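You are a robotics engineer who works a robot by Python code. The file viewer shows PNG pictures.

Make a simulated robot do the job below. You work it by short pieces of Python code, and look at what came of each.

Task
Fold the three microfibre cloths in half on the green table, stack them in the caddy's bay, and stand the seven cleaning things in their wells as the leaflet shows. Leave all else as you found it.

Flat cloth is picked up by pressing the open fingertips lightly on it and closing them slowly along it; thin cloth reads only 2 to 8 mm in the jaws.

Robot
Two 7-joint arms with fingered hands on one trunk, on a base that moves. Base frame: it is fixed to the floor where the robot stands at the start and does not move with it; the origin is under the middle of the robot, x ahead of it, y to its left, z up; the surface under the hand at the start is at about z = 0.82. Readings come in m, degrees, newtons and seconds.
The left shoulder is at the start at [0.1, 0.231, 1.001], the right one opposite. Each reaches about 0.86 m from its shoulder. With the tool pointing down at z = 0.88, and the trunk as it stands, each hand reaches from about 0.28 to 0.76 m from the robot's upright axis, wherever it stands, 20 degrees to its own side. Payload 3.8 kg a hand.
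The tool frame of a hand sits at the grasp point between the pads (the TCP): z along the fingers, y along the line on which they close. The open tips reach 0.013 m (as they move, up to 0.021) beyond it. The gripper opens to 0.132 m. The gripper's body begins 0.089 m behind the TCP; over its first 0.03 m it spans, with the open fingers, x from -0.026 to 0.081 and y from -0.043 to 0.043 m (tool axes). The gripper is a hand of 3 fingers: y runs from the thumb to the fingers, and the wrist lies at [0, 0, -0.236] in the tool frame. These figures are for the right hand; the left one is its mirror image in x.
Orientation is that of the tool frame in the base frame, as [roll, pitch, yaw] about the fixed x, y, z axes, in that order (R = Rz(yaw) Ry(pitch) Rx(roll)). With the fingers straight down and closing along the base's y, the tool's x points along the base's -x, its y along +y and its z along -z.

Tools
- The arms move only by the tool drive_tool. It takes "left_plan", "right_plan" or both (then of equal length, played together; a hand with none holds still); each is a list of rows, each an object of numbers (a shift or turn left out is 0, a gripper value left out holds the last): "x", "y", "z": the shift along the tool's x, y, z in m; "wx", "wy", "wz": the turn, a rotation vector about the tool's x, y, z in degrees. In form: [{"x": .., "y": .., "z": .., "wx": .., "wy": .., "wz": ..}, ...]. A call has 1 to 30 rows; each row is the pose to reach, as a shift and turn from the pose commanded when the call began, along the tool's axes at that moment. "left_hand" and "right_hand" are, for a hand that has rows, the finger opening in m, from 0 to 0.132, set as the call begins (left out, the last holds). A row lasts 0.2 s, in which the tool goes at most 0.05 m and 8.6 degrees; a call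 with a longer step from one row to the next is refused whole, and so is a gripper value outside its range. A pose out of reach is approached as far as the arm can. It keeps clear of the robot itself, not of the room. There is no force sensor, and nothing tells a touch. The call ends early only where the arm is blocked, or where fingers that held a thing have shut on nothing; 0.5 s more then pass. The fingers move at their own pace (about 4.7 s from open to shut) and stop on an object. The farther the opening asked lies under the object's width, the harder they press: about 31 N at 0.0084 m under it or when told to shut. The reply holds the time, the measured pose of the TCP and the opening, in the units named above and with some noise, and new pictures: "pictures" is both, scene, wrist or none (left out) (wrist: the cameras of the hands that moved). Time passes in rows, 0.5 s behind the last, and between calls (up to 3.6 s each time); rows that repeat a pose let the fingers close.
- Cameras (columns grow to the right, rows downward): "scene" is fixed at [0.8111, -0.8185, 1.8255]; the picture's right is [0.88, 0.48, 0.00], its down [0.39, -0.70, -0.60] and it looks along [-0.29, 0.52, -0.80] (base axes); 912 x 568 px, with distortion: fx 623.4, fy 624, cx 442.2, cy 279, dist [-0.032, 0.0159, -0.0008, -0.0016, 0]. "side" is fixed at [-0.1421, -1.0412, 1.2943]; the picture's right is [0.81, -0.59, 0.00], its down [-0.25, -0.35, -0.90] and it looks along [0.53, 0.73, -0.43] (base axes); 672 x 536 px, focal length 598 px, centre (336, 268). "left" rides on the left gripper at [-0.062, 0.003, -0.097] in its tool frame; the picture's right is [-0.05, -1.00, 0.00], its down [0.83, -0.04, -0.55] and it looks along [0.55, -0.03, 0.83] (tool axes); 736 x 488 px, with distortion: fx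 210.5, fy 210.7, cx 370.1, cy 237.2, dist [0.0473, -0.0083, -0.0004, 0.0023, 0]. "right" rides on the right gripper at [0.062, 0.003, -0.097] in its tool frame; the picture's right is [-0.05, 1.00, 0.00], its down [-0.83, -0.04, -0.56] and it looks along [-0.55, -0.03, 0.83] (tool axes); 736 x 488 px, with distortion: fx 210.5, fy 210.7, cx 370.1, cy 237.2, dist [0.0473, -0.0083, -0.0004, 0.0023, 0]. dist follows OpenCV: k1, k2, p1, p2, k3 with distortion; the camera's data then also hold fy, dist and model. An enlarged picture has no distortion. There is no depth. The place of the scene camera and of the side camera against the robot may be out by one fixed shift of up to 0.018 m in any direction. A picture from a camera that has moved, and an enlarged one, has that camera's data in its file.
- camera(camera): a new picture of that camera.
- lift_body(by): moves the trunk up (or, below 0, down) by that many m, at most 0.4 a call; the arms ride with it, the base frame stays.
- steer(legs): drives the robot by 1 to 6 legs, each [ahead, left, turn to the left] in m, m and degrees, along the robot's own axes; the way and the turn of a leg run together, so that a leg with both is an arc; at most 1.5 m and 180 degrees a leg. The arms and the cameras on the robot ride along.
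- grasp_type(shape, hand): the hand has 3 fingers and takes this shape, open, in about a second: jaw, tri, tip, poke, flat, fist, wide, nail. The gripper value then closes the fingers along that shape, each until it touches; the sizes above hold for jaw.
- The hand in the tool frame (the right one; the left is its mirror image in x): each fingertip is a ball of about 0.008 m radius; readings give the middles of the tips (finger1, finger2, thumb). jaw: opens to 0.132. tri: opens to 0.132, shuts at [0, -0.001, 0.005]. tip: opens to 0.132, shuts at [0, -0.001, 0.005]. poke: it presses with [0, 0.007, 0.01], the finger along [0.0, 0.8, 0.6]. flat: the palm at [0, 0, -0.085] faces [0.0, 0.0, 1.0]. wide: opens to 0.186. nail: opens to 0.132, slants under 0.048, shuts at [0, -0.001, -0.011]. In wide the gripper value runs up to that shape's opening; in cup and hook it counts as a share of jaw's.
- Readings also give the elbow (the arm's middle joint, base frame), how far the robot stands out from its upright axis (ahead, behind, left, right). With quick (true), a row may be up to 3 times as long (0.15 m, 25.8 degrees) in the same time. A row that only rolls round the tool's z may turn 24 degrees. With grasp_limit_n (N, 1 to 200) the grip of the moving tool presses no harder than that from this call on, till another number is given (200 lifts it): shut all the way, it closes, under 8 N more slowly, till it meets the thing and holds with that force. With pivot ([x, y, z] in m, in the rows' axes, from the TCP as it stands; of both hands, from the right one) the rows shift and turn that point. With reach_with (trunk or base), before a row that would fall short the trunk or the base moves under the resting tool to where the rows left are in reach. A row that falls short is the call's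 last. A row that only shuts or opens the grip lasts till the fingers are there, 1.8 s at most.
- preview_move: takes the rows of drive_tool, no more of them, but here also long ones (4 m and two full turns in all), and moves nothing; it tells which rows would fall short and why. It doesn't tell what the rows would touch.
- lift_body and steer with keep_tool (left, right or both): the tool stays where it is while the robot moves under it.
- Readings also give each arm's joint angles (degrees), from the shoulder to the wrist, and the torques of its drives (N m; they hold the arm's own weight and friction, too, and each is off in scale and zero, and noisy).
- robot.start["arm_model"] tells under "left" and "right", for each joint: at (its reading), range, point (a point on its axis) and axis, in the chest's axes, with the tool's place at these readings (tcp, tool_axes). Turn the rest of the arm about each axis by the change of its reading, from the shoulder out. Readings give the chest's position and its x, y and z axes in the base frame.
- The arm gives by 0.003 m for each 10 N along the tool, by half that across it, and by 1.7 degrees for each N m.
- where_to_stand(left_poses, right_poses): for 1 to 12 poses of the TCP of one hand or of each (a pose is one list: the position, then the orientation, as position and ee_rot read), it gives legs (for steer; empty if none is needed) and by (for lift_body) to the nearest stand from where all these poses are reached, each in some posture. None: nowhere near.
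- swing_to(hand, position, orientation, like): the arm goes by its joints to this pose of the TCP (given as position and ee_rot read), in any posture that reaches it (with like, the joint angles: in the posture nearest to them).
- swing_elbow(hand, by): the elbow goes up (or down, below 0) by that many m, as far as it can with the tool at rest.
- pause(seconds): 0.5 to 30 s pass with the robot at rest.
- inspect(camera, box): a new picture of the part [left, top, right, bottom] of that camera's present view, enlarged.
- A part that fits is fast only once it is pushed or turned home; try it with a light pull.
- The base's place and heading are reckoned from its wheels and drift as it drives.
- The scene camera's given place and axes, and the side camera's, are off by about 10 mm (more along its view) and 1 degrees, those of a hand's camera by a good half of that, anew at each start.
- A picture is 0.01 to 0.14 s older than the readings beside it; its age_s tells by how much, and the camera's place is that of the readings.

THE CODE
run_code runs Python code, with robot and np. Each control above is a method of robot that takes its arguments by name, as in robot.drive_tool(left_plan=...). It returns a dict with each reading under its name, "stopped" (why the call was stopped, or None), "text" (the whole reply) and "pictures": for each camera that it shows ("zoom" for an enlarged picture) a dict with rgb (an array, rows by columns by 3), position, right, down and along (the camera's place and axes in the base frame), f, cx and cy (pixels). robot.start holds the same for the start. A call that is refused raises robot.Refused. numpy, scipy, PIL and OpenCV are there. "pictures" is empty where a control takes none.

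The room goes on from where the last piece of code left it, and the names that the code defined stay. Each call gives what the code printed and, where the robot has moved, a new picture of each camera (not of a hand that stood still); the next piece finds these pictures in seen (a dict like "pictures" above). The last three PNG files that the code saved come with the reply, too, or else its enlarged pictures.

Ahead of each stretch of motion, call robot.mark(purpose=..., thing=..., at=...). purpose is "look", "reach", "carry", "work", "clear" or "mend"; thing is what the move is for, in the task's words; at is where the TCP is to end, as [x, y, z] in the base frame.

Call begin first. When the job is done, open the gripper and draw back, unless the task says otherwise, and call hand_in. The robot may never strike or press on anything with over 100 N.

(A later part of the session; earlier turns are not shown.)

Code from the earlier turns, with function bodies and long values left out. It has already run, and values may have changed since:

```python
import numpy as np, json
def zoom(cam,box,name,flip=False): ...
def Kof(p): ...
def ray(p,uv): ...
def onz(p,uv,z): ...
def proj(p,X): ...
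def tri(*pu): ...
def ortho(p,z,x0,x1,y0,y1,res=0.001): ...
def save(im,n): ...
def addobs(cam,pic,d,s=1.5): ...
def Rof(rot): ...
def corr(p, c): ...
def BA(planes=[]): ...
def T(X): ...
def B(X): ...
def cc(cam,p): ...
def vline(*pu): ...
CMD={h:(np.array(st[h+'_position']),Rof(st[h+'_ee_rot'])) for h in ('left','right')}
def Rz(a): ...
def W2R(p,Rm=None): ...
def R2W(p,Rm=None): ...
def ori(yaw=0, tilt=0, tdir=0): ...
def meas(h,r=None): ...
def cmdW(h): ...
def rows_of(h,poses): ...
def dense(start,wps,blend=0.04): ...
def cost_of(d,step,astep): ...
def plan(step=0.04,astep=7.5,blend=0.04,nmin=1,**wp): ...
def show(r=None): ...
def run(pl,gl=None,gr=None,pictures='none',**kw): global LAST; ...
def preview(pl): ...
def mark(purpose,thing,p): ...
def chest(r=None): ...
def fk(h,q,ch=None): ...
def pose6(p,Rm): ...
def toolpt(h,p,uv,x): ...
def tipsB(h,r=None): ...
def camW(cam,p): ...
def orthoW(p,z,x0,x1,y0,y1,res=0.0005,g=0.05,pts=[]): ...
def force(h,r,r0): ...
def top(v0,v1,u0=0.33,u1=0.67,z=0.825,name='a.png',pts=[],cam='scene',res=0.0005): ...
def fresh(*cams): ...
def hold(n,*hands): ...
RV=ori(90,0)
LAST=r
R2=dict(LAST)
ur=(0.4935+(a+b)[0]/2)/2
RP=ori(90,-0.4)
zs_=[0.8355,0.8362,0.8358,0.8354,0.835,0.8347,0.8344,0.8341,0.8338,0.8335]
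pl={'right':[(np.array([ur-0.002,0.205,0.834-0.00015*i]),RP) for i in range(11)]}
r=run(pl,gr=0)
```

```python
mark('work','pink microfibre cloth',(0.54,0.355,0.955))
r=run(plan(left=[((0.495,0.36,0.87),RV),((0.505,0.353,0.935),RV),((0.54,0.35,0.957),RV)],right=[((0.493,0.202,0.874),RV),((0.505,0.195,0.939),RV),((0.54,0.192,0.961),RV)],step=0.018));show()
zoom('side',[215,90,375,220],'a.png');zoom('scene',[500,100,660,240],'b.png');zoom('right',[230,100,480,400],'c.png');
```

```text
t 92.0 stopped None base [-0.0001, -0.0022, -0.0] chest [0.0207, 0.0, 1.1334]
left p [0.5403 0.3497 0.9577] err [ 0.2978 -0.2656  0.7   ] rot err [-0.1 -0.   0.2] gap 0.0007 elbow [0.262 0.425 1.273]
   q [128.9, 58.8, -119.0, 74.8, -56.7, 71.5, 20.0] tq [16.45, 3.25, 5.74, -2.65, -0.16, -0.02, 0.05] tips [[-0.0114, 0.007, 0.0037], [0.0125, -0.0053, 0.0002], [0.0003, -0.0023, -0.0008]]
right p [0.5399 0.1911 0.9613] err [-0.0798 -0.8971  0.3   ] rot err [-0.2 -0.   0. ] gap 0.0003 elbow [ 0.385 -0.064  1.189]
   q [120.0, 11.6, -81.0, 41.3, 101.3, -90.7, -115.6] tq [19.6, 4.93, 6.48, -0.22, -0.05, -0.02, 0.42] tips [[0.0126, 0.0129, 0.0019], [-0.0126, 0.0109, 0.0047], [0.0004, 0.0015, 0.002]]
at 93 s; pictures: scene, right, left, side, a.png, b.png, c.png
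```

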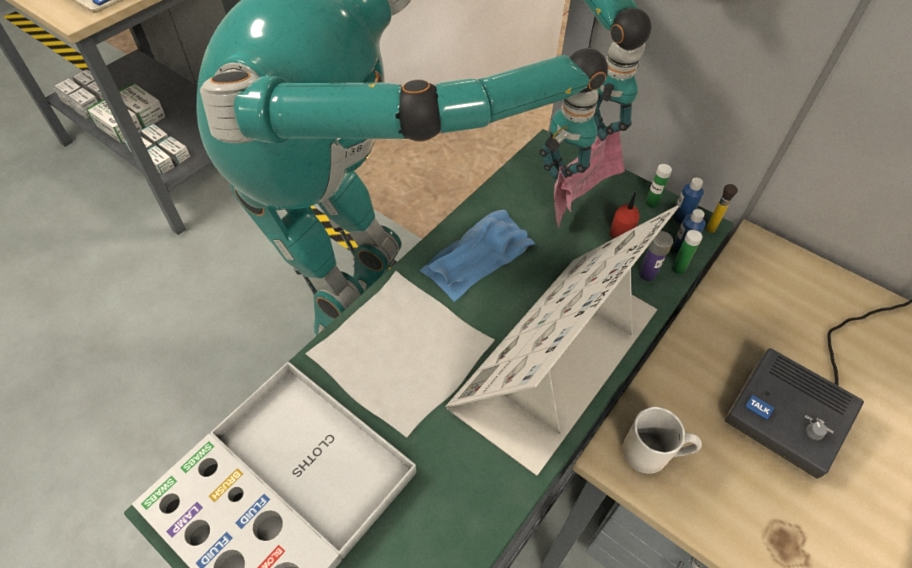

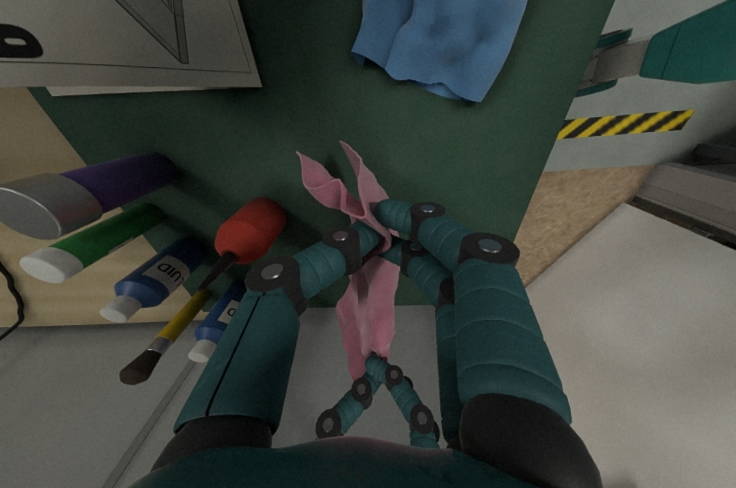

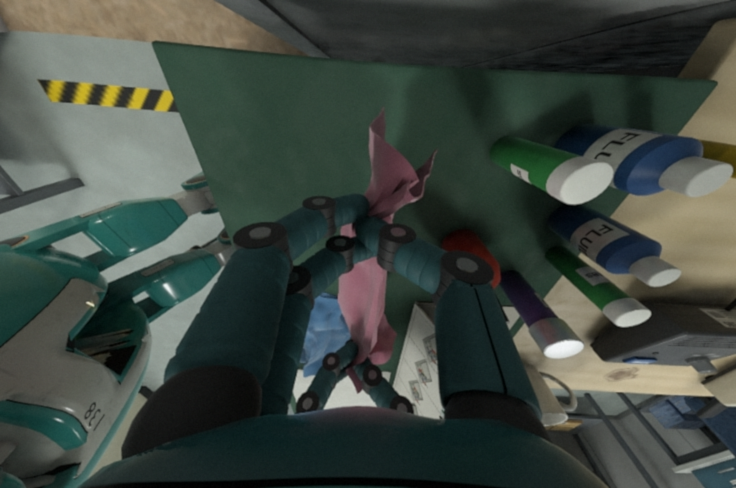

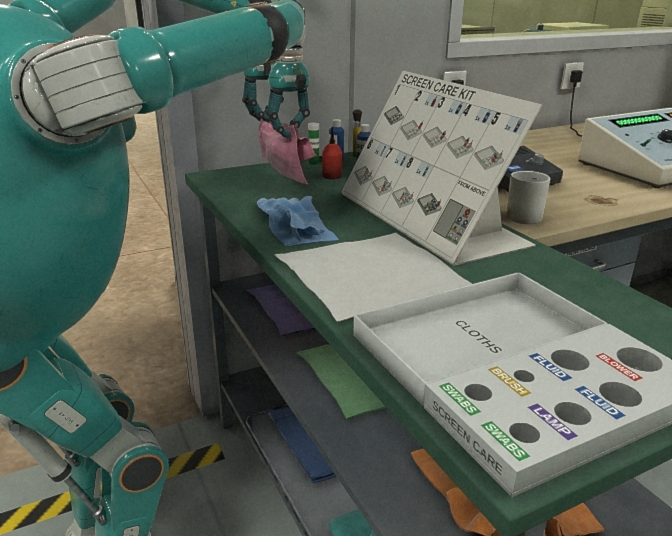

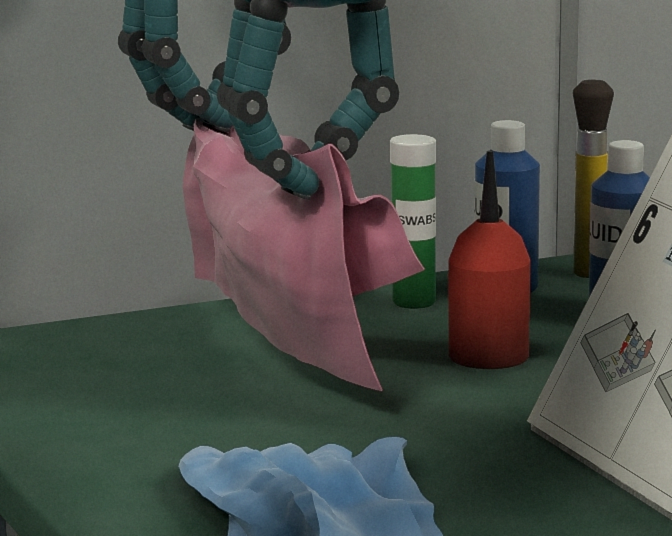

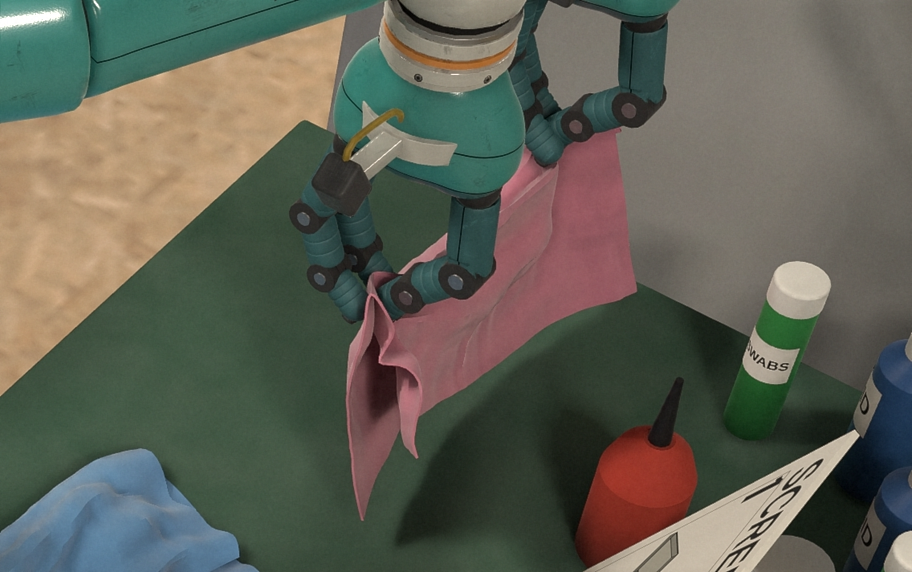

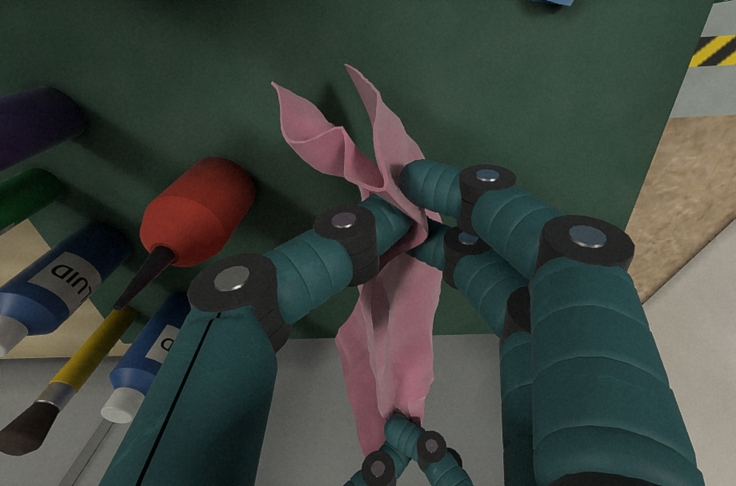

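```python
pa=camW('side',zoom('side',[215,90,375,220],'a.png'));pb=camW('scene',zoom('scene',[500,100,660,240],'b.png'));pc=camW('right',zoom('right',[230,100,480,400],'c.png'))
pl_=camW('left',seen['left'])
for n,o in [('nearR',[(pa,(381,390)),(pb,(362,520)),(pc,(346,65))]),('farR',[(pa,(423,269)),(pb,(417,458)),(pc,(273,82))]),('wave1',[(pa,(386,198)),(pb,(418,372)),(pc,(342,128))]),('wave0',[(pa,(349,205)),(pb,(382,362)),(pc,(378,192))]),('farL',[(pb,(637,292)),(pl_,(437,150))]),('nearL',[(pa,(196,277)),(pl_,(383,108))])]:
    print(n,*tri(*o))
zoom('left',[330,90,470,260],'c.png');
```

```text
nearR [0.5644 0.1626 0.8402] [0.001, 0.001, 0.0013]
farR [0.5874 0.1573 0.907 ] [0.0017, 0.0014, 0.0025]
wave1 [0.5654 0.1682 0.9444] [0.0063, 0.0082, 0.0133]
wave0 [0.5493 0.1836 0.939 ] [0.007, 0.0086, 0.0116]
farL [0.5991 0.3759 0.8634] [0.0008, 0.0008]
nearL [0.5478 0.4036 0.8457] [0.0015, 0.0015]
at 93 s; pictures: a.png, b.png, c.png
```

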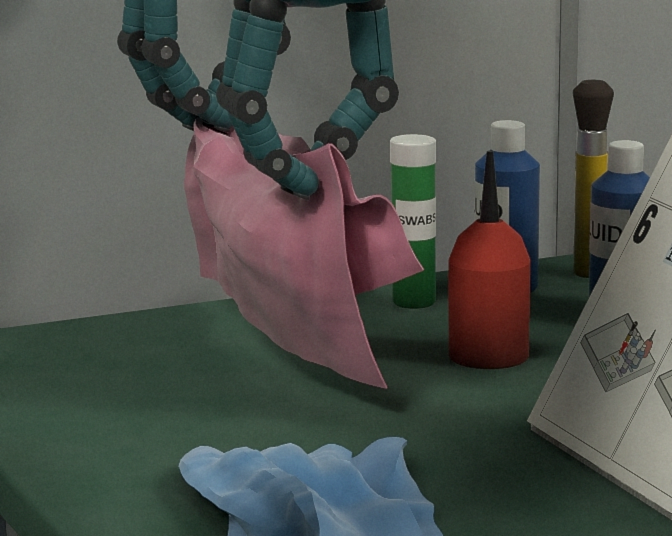

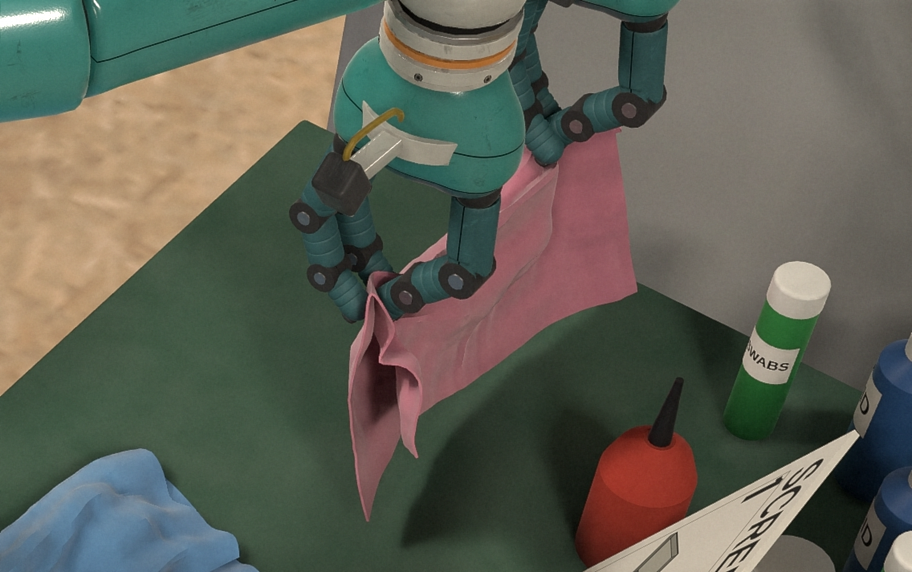

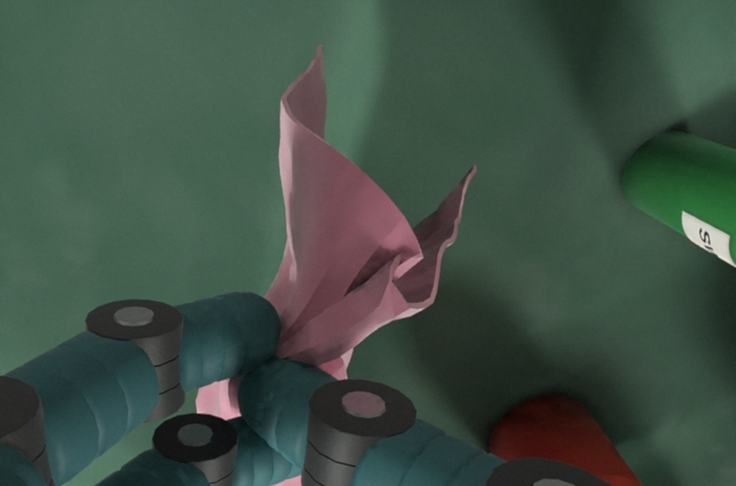

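```python
mark('work','pink microfibre cloth',(0.425,0.358,0.842))
R25=ori(90,25)
pl=plan(left=[((0.53,0.354,0.925),ori(90,5)),((0.465,0.358,0.858),ori(90,20)),((0.425,0.359,0.841),R25)],
        right=[((0.53,0.196,0.929),ori(90,5)),((0.465,0.199,0.862),ori(90,20)),((0.425,0.20,0.845),R25)],step=0.016,astep=6)
r=run(pl);show()
zoom('side',[180,120,340,230],'a.png');zoom('scene',[480,110,640,250],'b.png');
```

```text
!! time_s: 96.6
left_position: [0.4797, 0.2823, 0.8415]
left_ee_rot: [-155.1, -0.2, -99.7]
left_finger_gap: 0.0
left_shape: jaw
left_fingertips: [[-0.0119, -0.0025, 0.001], [0.0125, -0.0053, 0.0002], [0.0003, 0.0, -0.0008]]
left_joint angles: [117.1, 85.3, -121.7, 126.0, -122.4, 42.0, 70.7]
left_joint torques: [11.43, 1.29, 6.28, -0.2, -0.19, -0.1, -0.02]
left_elbow: [0.2381, 0.4959, 1.23]
right_position: [0.4528, 0.1254, 0.845]
right_ee_rot: [-155.2, 0.0, -99.7]
right_finger_gap: 0.0007
right_shape: jaw
right_fingertips: [[0.0126, 0.0129, 0.0019], [-0.0126, 0.0109, 0.0047], [0.0004, 0.0015, 0.002]]
right_joint angles: [118.8, 12.0, -96.7, 89.5, 73.8, -76.5, -62.8]
right_joint torques: [15.56, 3.97, 8.55, -0.16, -0.18, -0.16, 0.36]
right_elbow: [0.3729, -0.134, 1.175]
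left joints allow a turn about the tool's z of: [250.0, -110.0]
right joints allow a turn about the tool's z of: [270.0, -110.0]
trunk travel left (down, up): [-0.429, 0.052]
robot x, y, heading: [-0.0001, -0.0022, -0.0]
stands out: [0.52, 0.28, 0.57, 0.31]
chest position: [0.0209, 0.0, 1.133]
chest axes: [[0.944, 0.0, -0.3299], [0.0, 1.0, 0.0], [0.3299, 0.0, 0.944]]
stopped in row 13 (left hand): the held thing left the tool; the commanded pose is now the measured one
t 96.6 stopped stopped in row 13 (left hand): the held thing left the tool; the commanded pose is now the measured one base [-0.0001, -0.0022, -0.0] chest [0.0209, 0.0, 1.133]
left p [0.4253 0.3591 0.8415] err [0.2774 0.0884 0.5   ] rot err [-0.2  0.1 -0. ] gap 0.0 elbow [0.151 0.529 1.23 ]
   q [117.1, 85.3, -121.7, 126.0, -122.4, 42.0, 70.7] tq [11.43, 1.29, 6.28, -0.2, -0.19, -0.1, -0.02] tips [[-0.0119, -0.0025, 0.001], [0.0125, -0.0053, 0.0002], [0.0003, 0.0, -0.0008]]
right p [0.4252 0.1999 0.845 ] err [ 0.198  -0.1008  0.    ] rot err [-0.   0.2  0. ] gap 0.0007 elbow [ 0.39  -0.069  1.175]
   q [118.8, 12.0, -96.7, 89.5, 73.8, -76.5, -62.8] tq [15.56, 3.97, 8.55, -0.16, -0.18, -0.16, 0.36] tips [[0.0126, 0.0129, 0.0019], [-0.0126, 0.0109, 0.0047], [0.0004, 0.0015, 0.002]]
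at 97 s; pictures: scene, right, left, side, a.png, b.png
```

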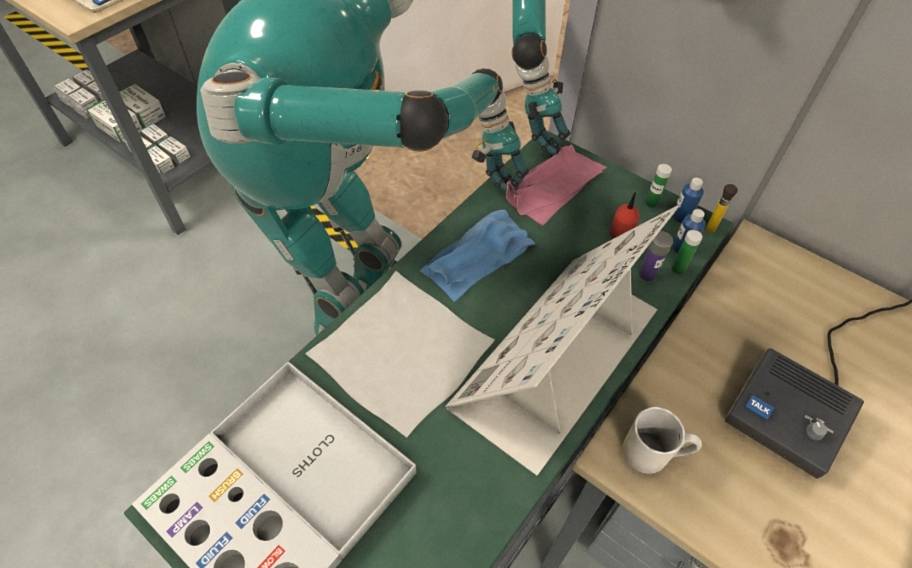

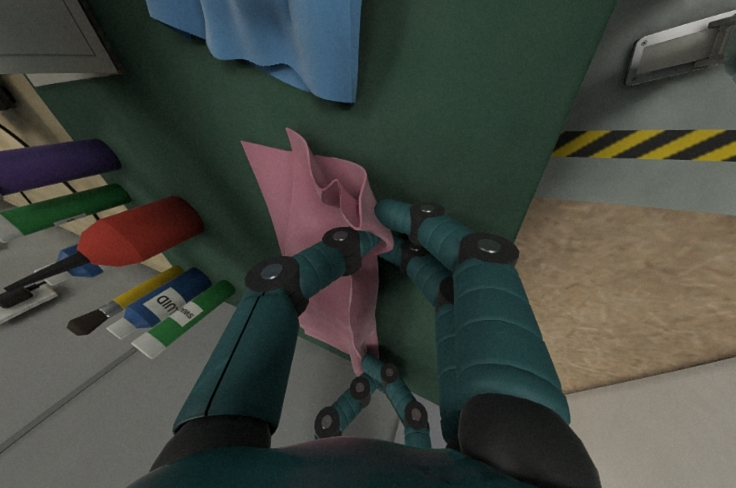

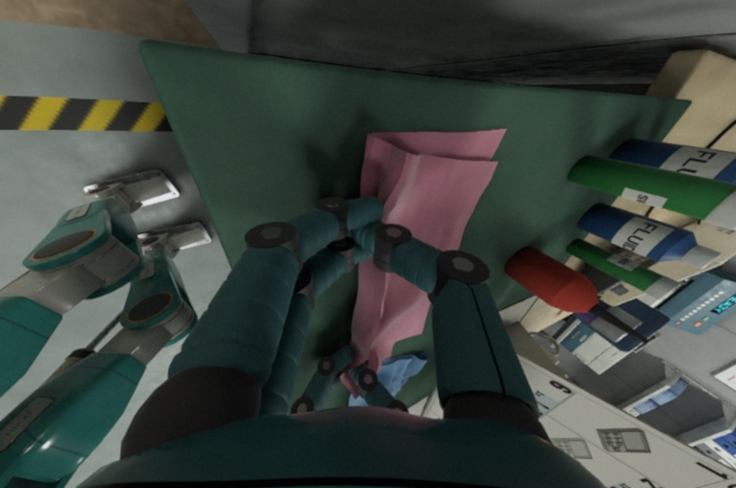

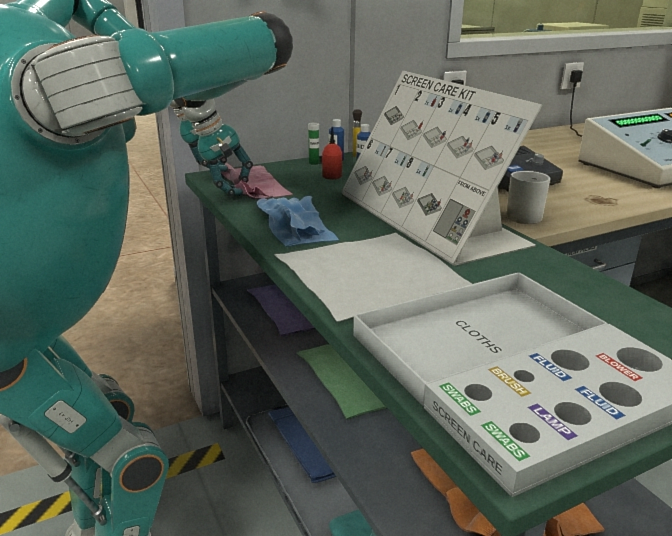

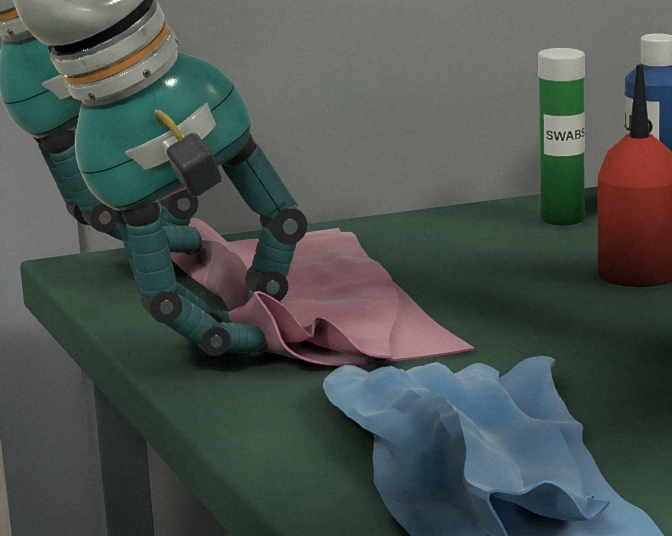

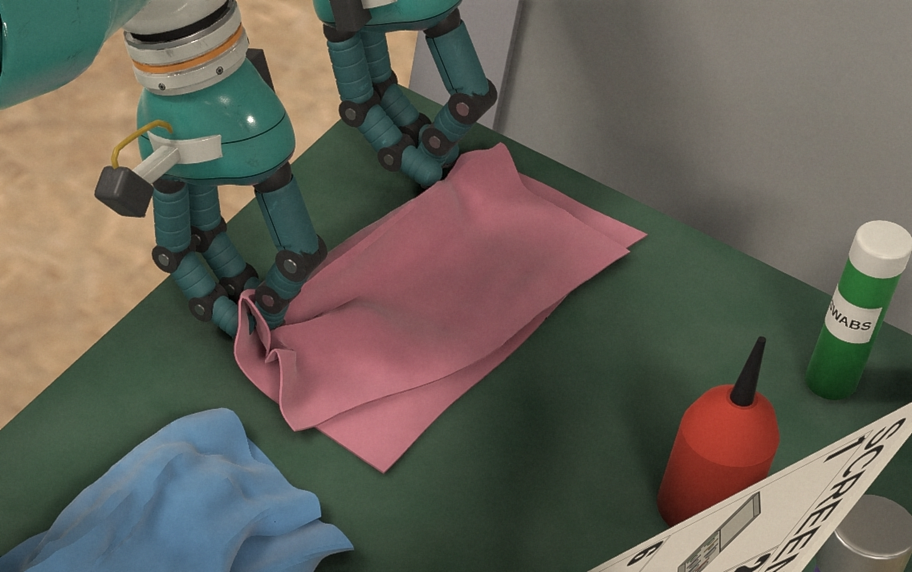

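```python
def sync(*hands):
    for h in hands or ('left','right'): CMD[h]=(np.array(LAST[h+'_position']),Rof(LAST[h+'_ee_rot']))
def run(pl,gl=None,gr=None,pictures='none',**kw):
    global LAST
    n=len(next(iter(pl.values())))
    for i in range(0,n,30):
        a={h+'_plan':rows_of(h,ps[i:i+30]) for h,ps in pl.items()}
        if i==0:
            if gl is not None: a['left_hand']=gl
            if gr is not None: a['right_hand']=gr
        if pictures!='none': a['pictures']=pictures
        r=robot.drive_tool(**a,**kw);LAST=r
        for h,ps in pl.items(): CMD[h]=W2R(*ps[i:i+30][-1])
        if r['stopped'] or 'short' in r['text']:
            print('!!',[l for l in r['text'].split('\n') if 'short' in l or 'stopped' in l or 'commanded' in l])
            sync(*pl.keys());break
    return r
sync()
mark('clear','pink microfibre cloth',(0.44,0.19,0.89))
pl={'left':[(np.array([0.425-0.001*i,0.359,0.842+0.003*(i+1)]),R25) for i in range(5)],'right':[(np.array([0.425,0.20,0.845+0.0015*(i+1)]),R25) for i in range(5)]}
r=run(pl,gl=0.04,gr=0.04)
r=run(plan(left=[((0.415,0.355,0.875),ori(90,20)),((0.43,0.36,0.905),ori(90,10))],right=[((0.42,0.20,0.872),ori(90,15)),((0.44,0.195,0.895),ori(90,0))],step=0.02));show()
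zoom('side',[200,140,320,220],'a.png');top(0.12,0.47,name='b.png');fresh('right');zoom('right',[200,100,480,400],'c.png');
```

```text
t 99.7 stopped None base [-0.0001, -0.0022, -0.0] chest [0.0207, 0.0, 1.1333]
left p [0.4301 0.3589 0.9052] err [ 0.0787 -1.1054  0.2   ] rot err [-0.3 -0.   0.1] gap 0.0403 elbow [0.163 0.511 1.265]
   q [128.4, 82.1, -119.6, 115.2, -83.9, 55.8, 43.9] tq [12.06, -0.04, 6.75, -1.14, -0.21, -0.02, 0.04] tips [[-0.0118, 0.0275, 0.0064], [0.0127, 0.0283, 0.0067], [0.001, -0.0303, 0.0039]]
right p [0.4399 0.1943 0.8946] err [-0.1471 -0.7118 -0.4   ] rot err [-0.1  0.  -0.1] gap 0.0399 elbow [ 0.405 -0.099  1.17 ]
   q [115.2, 17.4, -84.0, 73.1, 97.9, -81.9, -91.1] tq [18.4, 3.24, 8.58, 0.06, -0.08, 0.1, 0.47] tips [[0.0118, 0.0287, 0.0049], [-0.0124, 0.0279, 0.0059], [-0.0004, -0.0298, 0.0056]]
at 100 s; pictures: scene, right, left, side, a.png, b.png, c.png
```

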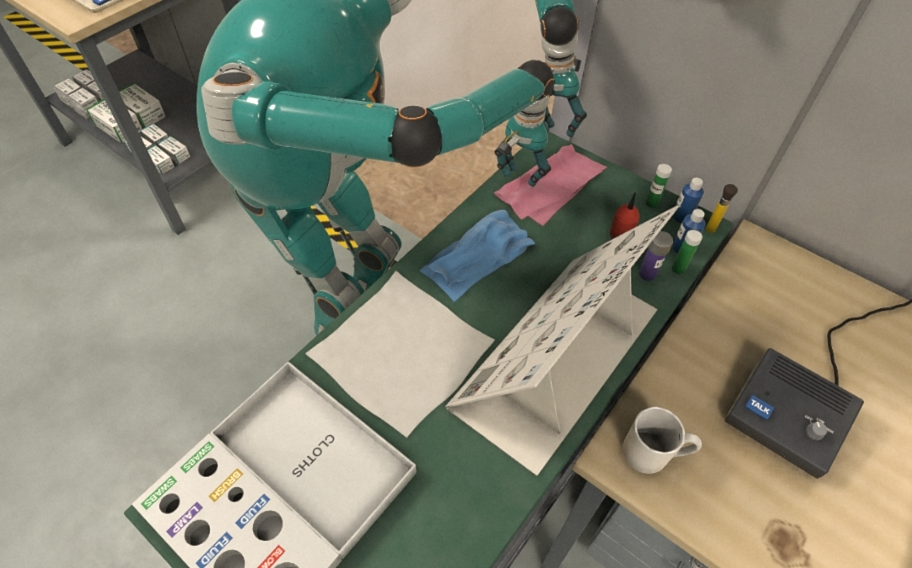

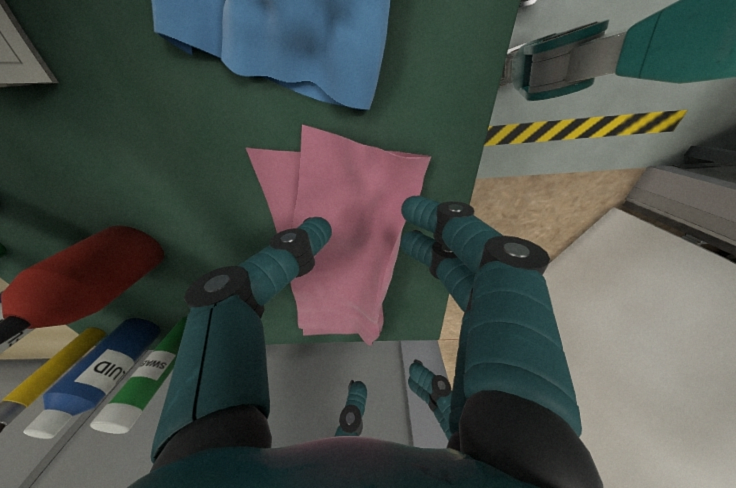

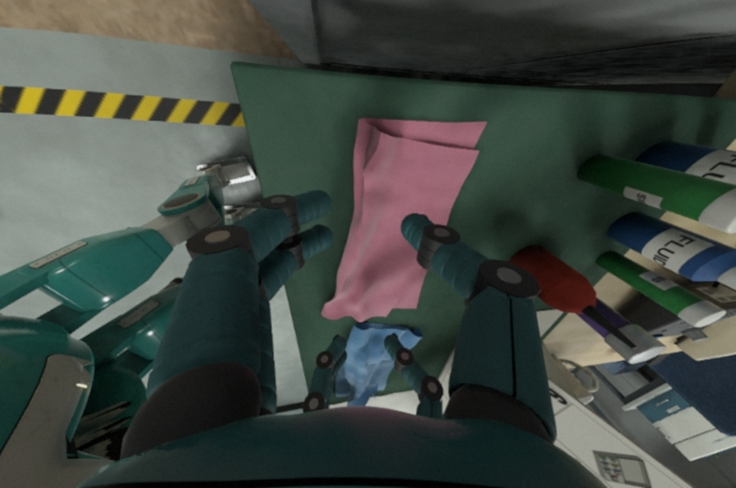

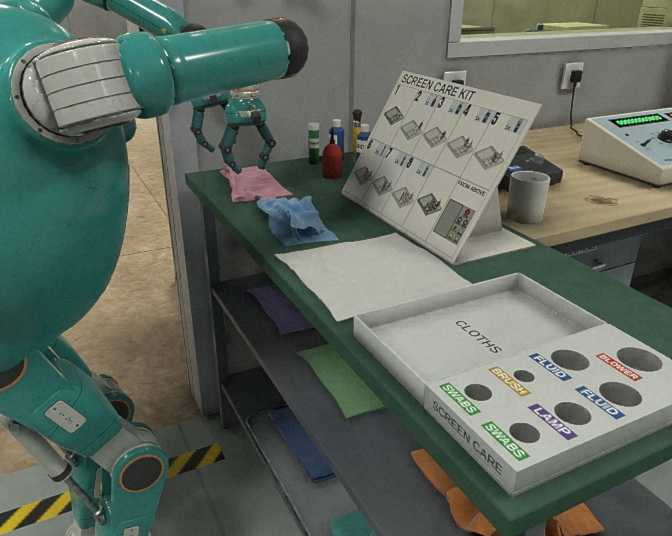

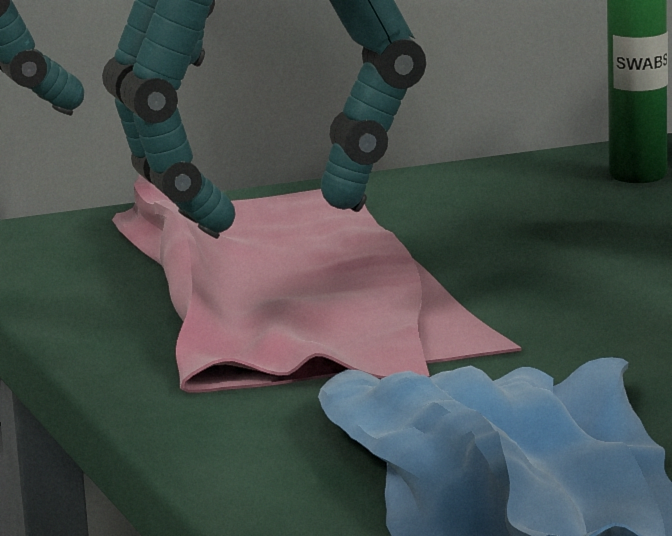

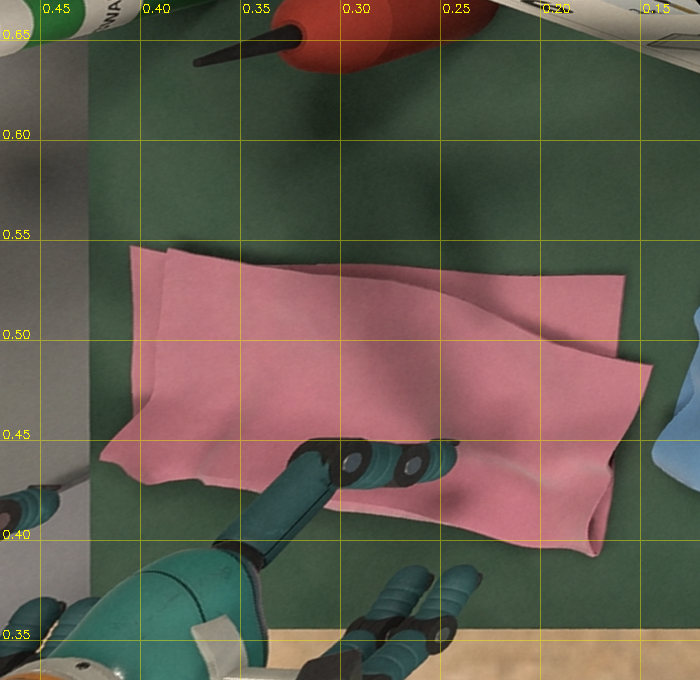

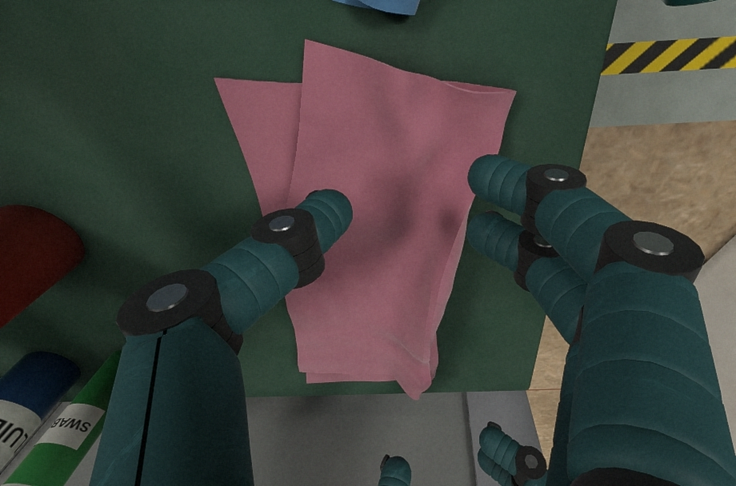

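```python
Rm10=ori(90,-10)
mark('work','pink microfibre cloth',(0.475,0.185,0.846))
r=run(plan(right=[((0.447,0.176,0.865),Rm10),((0.447,0.176,0.846),Rm10)],step=0.012,blend=0.01));show()
zoom('side',[200,140,320,220],'a.png')
r=run(plan(right=[((0.473,0.183,0.846),Rm10)],step=0.007));show()
zoom('side',[200,140,320,220],'b.png');fresh('right');save(orthoW(camW('right',seen['right']),0.828,0.33,0.67,0.12,0.47),'c.png')
```

```text
t 101.5 stopped None base [-0.0001, -0.0022, -0.0] chest [0.0207, 0.0, 1.1333]
left p [0.4301 0.3591 0.9051] err [ 0.1436 -0.8914  0.1   ] rot err [-0.2 -0.1  0.2] gap 0.0403 elbow [0.163 0.511 1.265]
   q [128.4, 82.1, -119.6, 115.2, -84.1, 55.8, 44.0] tq [11.65, 0.14, 6.33, -1.31, -0.1, -0.09, -0.05] tips [[-0.0118, 0.0275, 0.0064], [0.0127, 0.0283, 0.0067], [0.001, -0.0303, 0.0039]]
right p [0.4467 0.1757 0.8459] err [-0.3131 -0.3265 -0.1   ] rot err [ 0. -0.  0.] gap 0.0399 elbow [ 0.408 -0.109  1.125]
   q [107.4, 16.9, -82.7, 65.0, 101.4, -82.7, -101.3] tq [17.83, 2.97, 8.19, 0.2, 0.19, 0.07, 0.36] tips [[0.0118, 0.0287, 0.0049], [-0.0124, 0.0279, 0.0059], [-0.0004, -0.0298, 0.0056]]
t 102.9 stopped None base [-0.0001, -0.0022, -0.0] chest [0.0207, 0.0, 1.1333]
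left p [0.4301 0.3591 0.9051] err [ 0.1436 -0.8914  0.1   ] rot err [-0.2 -0.1  0.2] gap 0.0403 elbow [0.163 0.511 1.265]
   q [128.4, 82.1, -119.6, 115.2, -84.1, 55.8, 44.0] tq [11.61, 0.5, 6.73, -1.21, -0.09, -0.09, 0.01] tips [[-0.0118, 0.0275, 0.0064], [0.0127, 0.0283, 0.0067], [0.001, -0.0303, 0.0039]]
right p [0.4726 0.1826 0.8458] err [-0.416  -0.3635 -0.2   ] rot err [0.1 0.1 0.1] gap 0.0399 elbow [ 0.401 -0.091  1.121]
   q [107.6, 13.5, -81.9, 54.8, 101.5, -84.5, -107.9] tq [19.14, 3.86, 7.28, 0.88, 0.14, -0.05, 0.45] tips [[0.0118, 0.0287, 0.0049], [-0.0124, 0.0279, 0.0059], [-0.0004, -0.0298, 0.0056]]
at 103 s; pictures: scene, right, side, a.png, b.png, c.png
```

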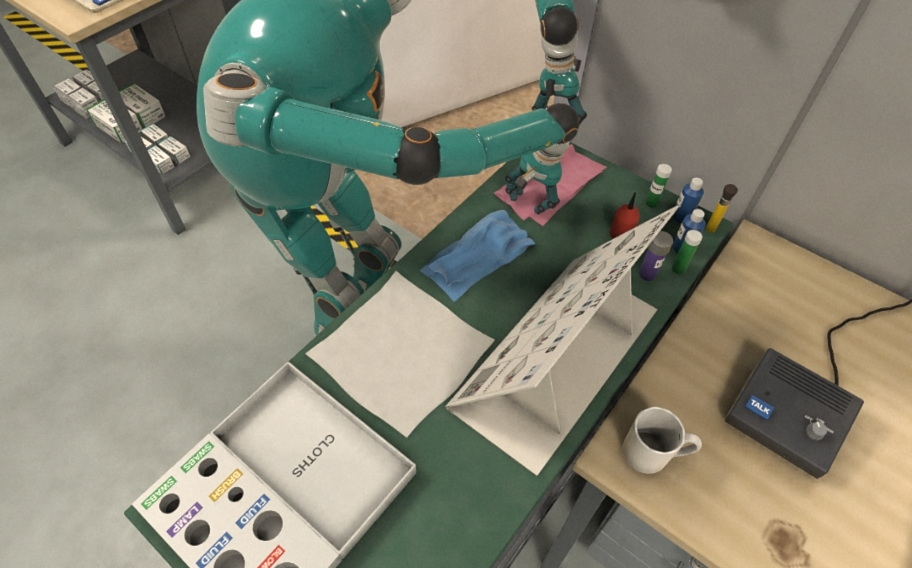

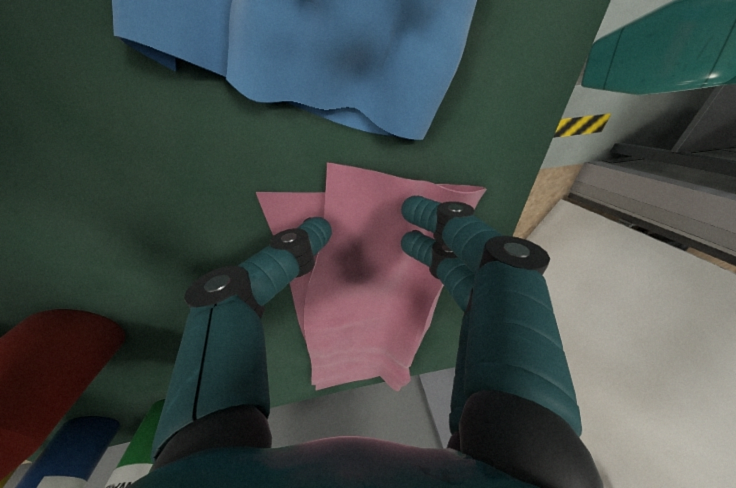

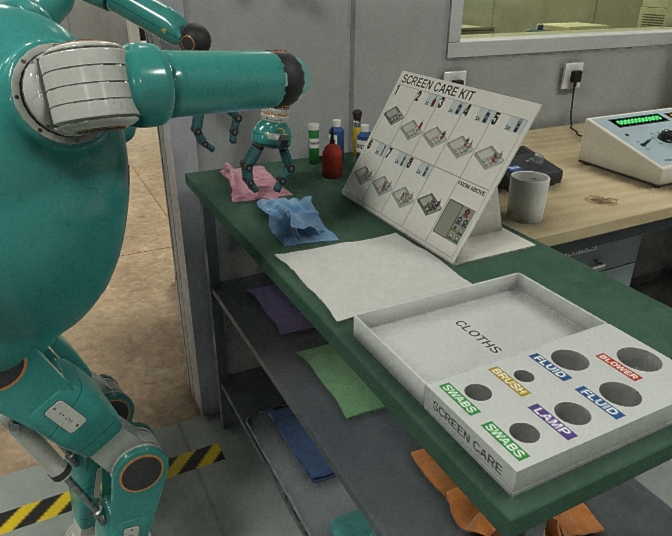

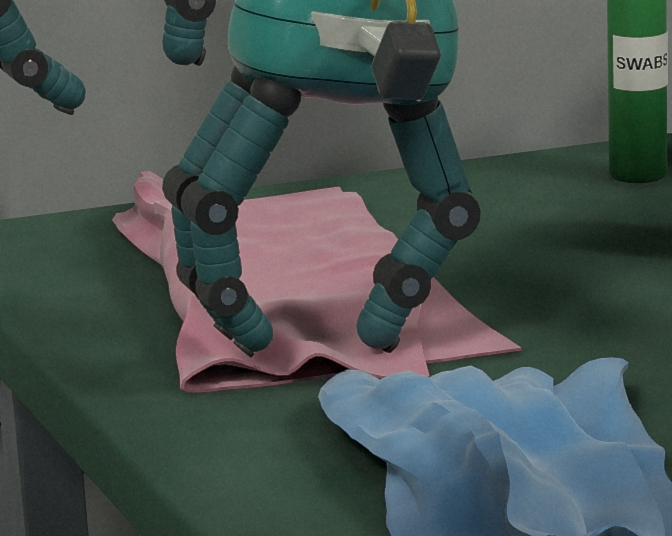

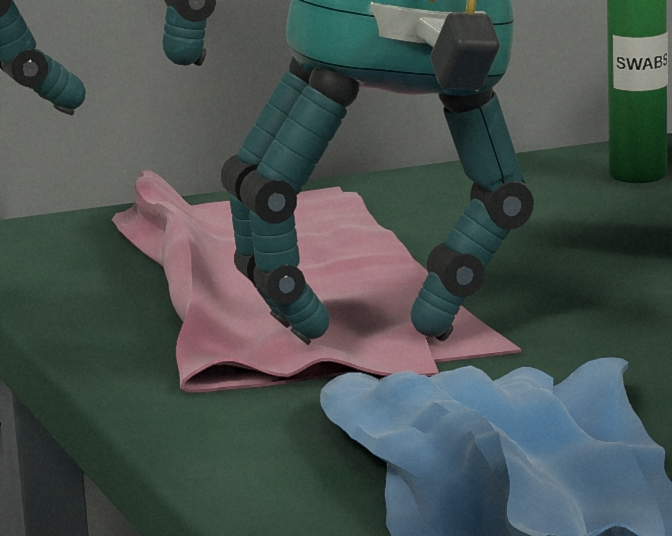

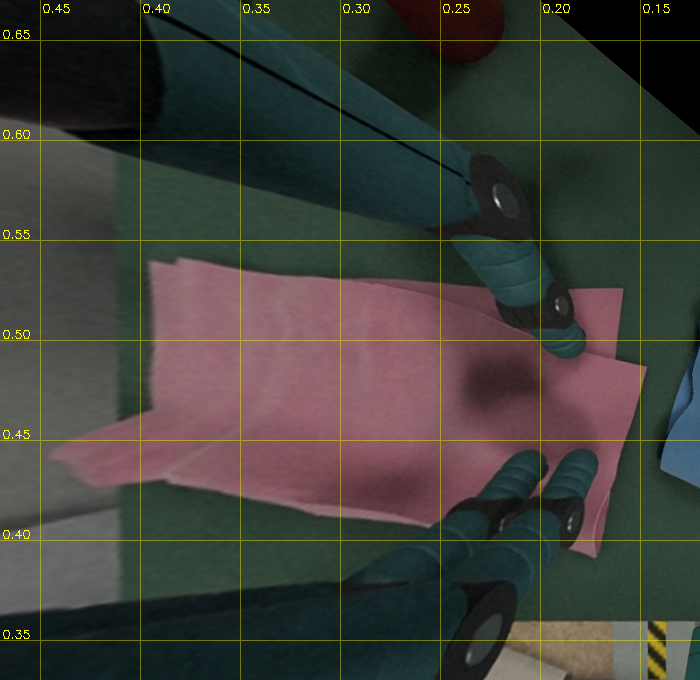

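```python
r=run(plan(right=[((0.46,0.18,0.856),Rm10),((0.45,0.178,0.853),Rm10),((0.45,0.178,0.8435),Rm10)],step=0.01,blend=0.005));show()
r=run(plan(right=[((0.468,0.183,0.8435),Rm10)],step=0.006));show()
zoom('side',[200,140,320,220],'b.png');fresh('right');save(orthoW(camW('right',seen['right']),0.828,0.33,0.67,0.12,0.47),'c.png')
```

```text
t 104.4 stopped None base [-0.0001, -0.0022, -0.0] chest [0.0206, -0.0001, 1.1333]
left p [0.43   0.3591 0.9053] err [ 0.045  -0.9082  0.3   ] rot err [-0.2 -0.1  0.2] gap 0.0403 elbow [0.163 0.511 1.265]
   q [128.4, 82.1, -119.6, 115.2, -84.1, 55.8, 44.0] tq [11.17, -0.31, 6.5, -1.59, -0.12, -0.14, 0.03] tips [[-0.0118, 0.0275, 0.0064], [0.0127, 0.0283, 0.0067], [0.001, -0.0303, 0.0039]]
right p [0.4498 0.1778 0.8441] err [-0.2312 -0.1765  0.6   ] rot err [ 0.1 -0.   0. ] gap 0.0399 elbow [ 0.407 -0.105  1.126]
   q [107.8, 16.3, -83.4, 63.5, 102.0, -82.3, -102.2] tq [18.49, 3.07, 7.96, 0.71, 0.22, 0.06, 0.39] tips [[0.0118, 0.0287, 0.0049], [-0.0124, 0.0279, 0.0059], [0.0002, -0.0297, 0.0039]]
t 106.0 stopped None base [-0.0001, -0.0022, -0.0] chest [0.0206, 0.0, 1.1333]
left p [0.43   0.3591 0.9052] err [ 0.045  -0.9082  0.2   ] rot err [-0.2 -0.1  0.2] gap 0.0403 elbow [0.163 0.511 1.265]
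   q [128.4, 82.1, -119.6, 115.2, -84.1, 55.8, 44.0] tq [11.39, 0.21, 6.59, -1.41, -0.11, -0.07, 0.0] tips [[-0.0118, 0.0275, 0.0064], [0.0127, 0.0283, 0.0067], [0.001, -0.0303, 0.0039]]
right p [0.468  0.183  0.8437] err [-0.037  -0.0375  0.2   ] rot err [ 0.1 -0.   0. ] gap 0.0403 elbow [ 0.401 -0.093  1.122]
   q [107.8, 13.8, -82.8, 56.3, 102.1, -83.6, -106.8] tq [17.95, 3.98, 7.44, 0.0, 0.04, 0.08, 0.43] tips [[0.0118, 0.0287, 0.0049], [-0.0124, 0.0279, 0.0059], [0.0002, -0.0297, 0.0039]]
at 106 s; pictures: scene, right, side, b.png, c.png
```

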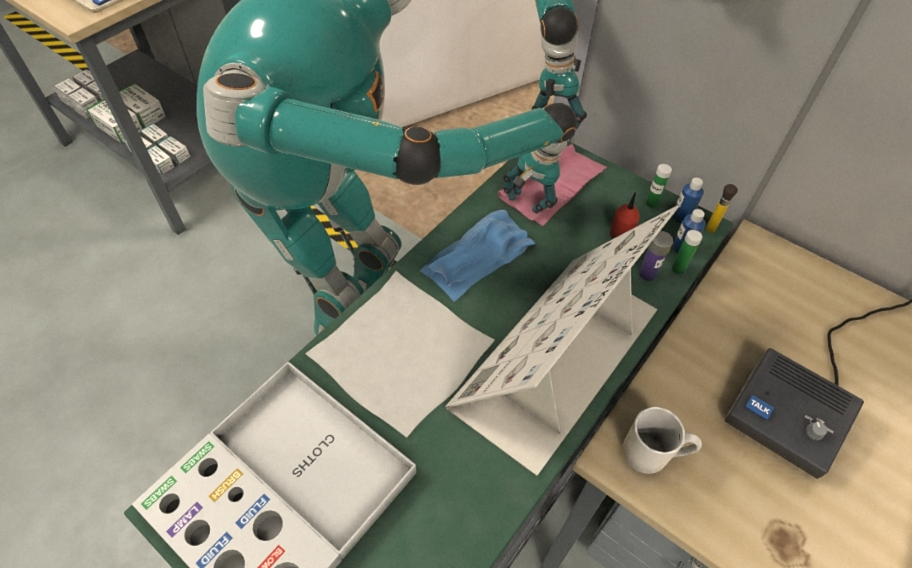

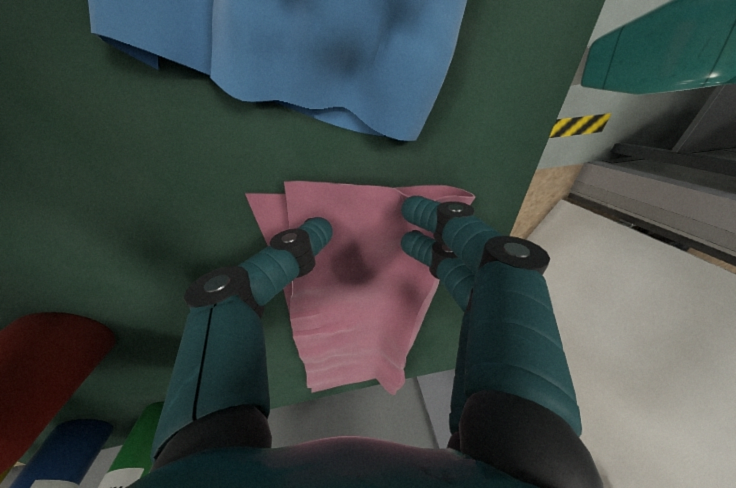

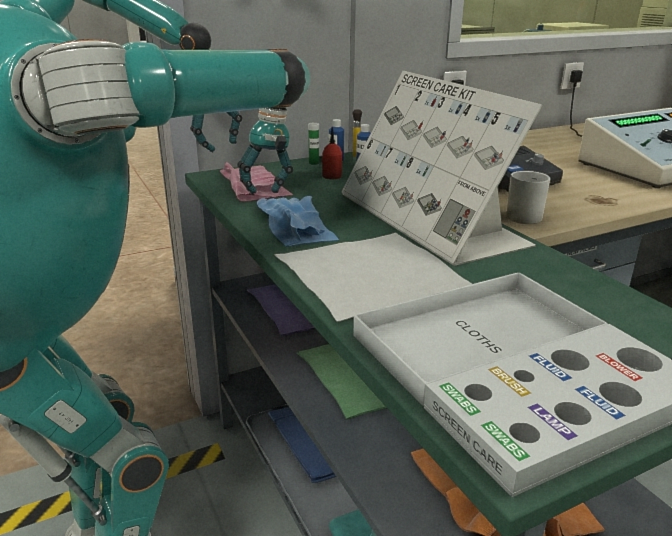

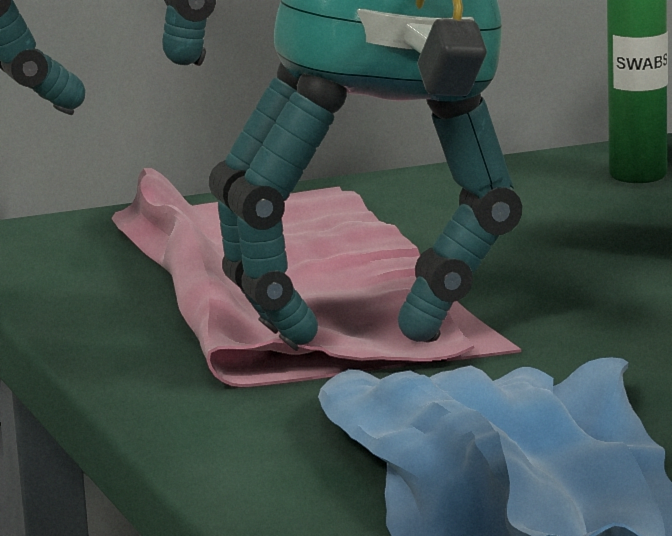

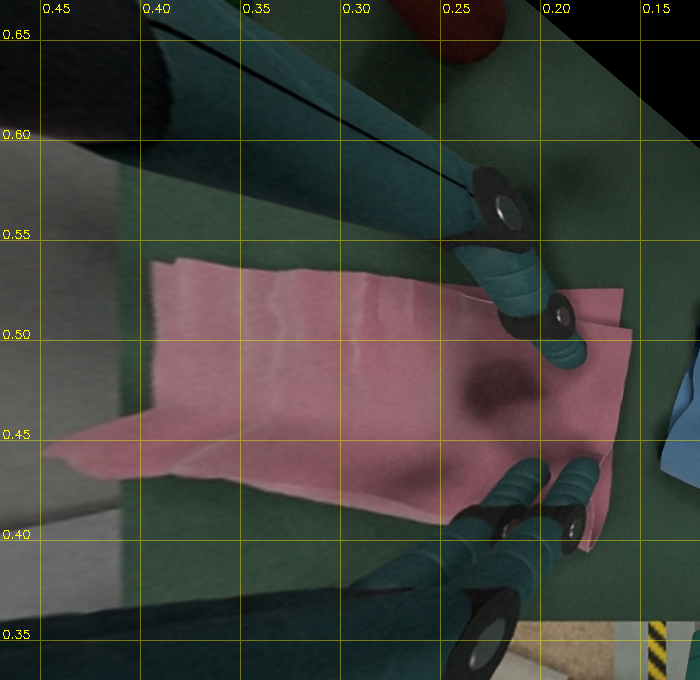

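```python
r=run(plan(right=[((0.490,0.183,0.8435),Rm10)],step=0.007))
mark('clear','pink microfibre cloth',(0.47,0.15,0.90))
r=run(plan(right=[((0.490,0.183,0.875),Rm10),((0.46,0.13,0.905),Rm10)],step=0.025));show()
top(0.12,0.47,name='a.png');zoom('side',[200,150,350,260],'b.png');
```

```text
t 109.3 stopped None base [-0.0001, -0.0022, -0.0] chest [0.0204, 0.0, 1.1339]
left p [0.43   0.3594 0.9053] err [-0.0055 -0.6125  0.3   ] rot err [-0.2 -0.1  0.2] gap 0.0403 elbow [0.163 0.511 1.265]
   q [128.2, 82.1, -119.6, 115.1, -84.0, 55.7, 43.9] tq [12.2, 0.35, 6.96, -0.95, -0.17, -0.05, 0.02] tips [[-0.0118, 0.0275, 0.0064], [0.0127, 0.0283, 0.0067], [0.001, -0.0303, 0.0039]]
right p [0.4601 0.1299 0.9052] err [ 0.0947 -0.1221  0.2   ] rot err [ 0.1 -0.   0. ] gap 0.0413 elbow [ 0.422 -0.158  1.162]
   q [110.5, 27.3, -80.2, 74.8, 104.7, -86.7, -100.4] tq [18.14, 3.95, 8.65, 0.06, 0.28, -0.16, 0.4] tips [[0.0118, 0.0287, 0.0049], [-0.0124, 0.0279, 0.0059], [0.0002, -0.0297, 0.0039]]
at 109 s; pictures: scene, right, side, a.png, b.png
```

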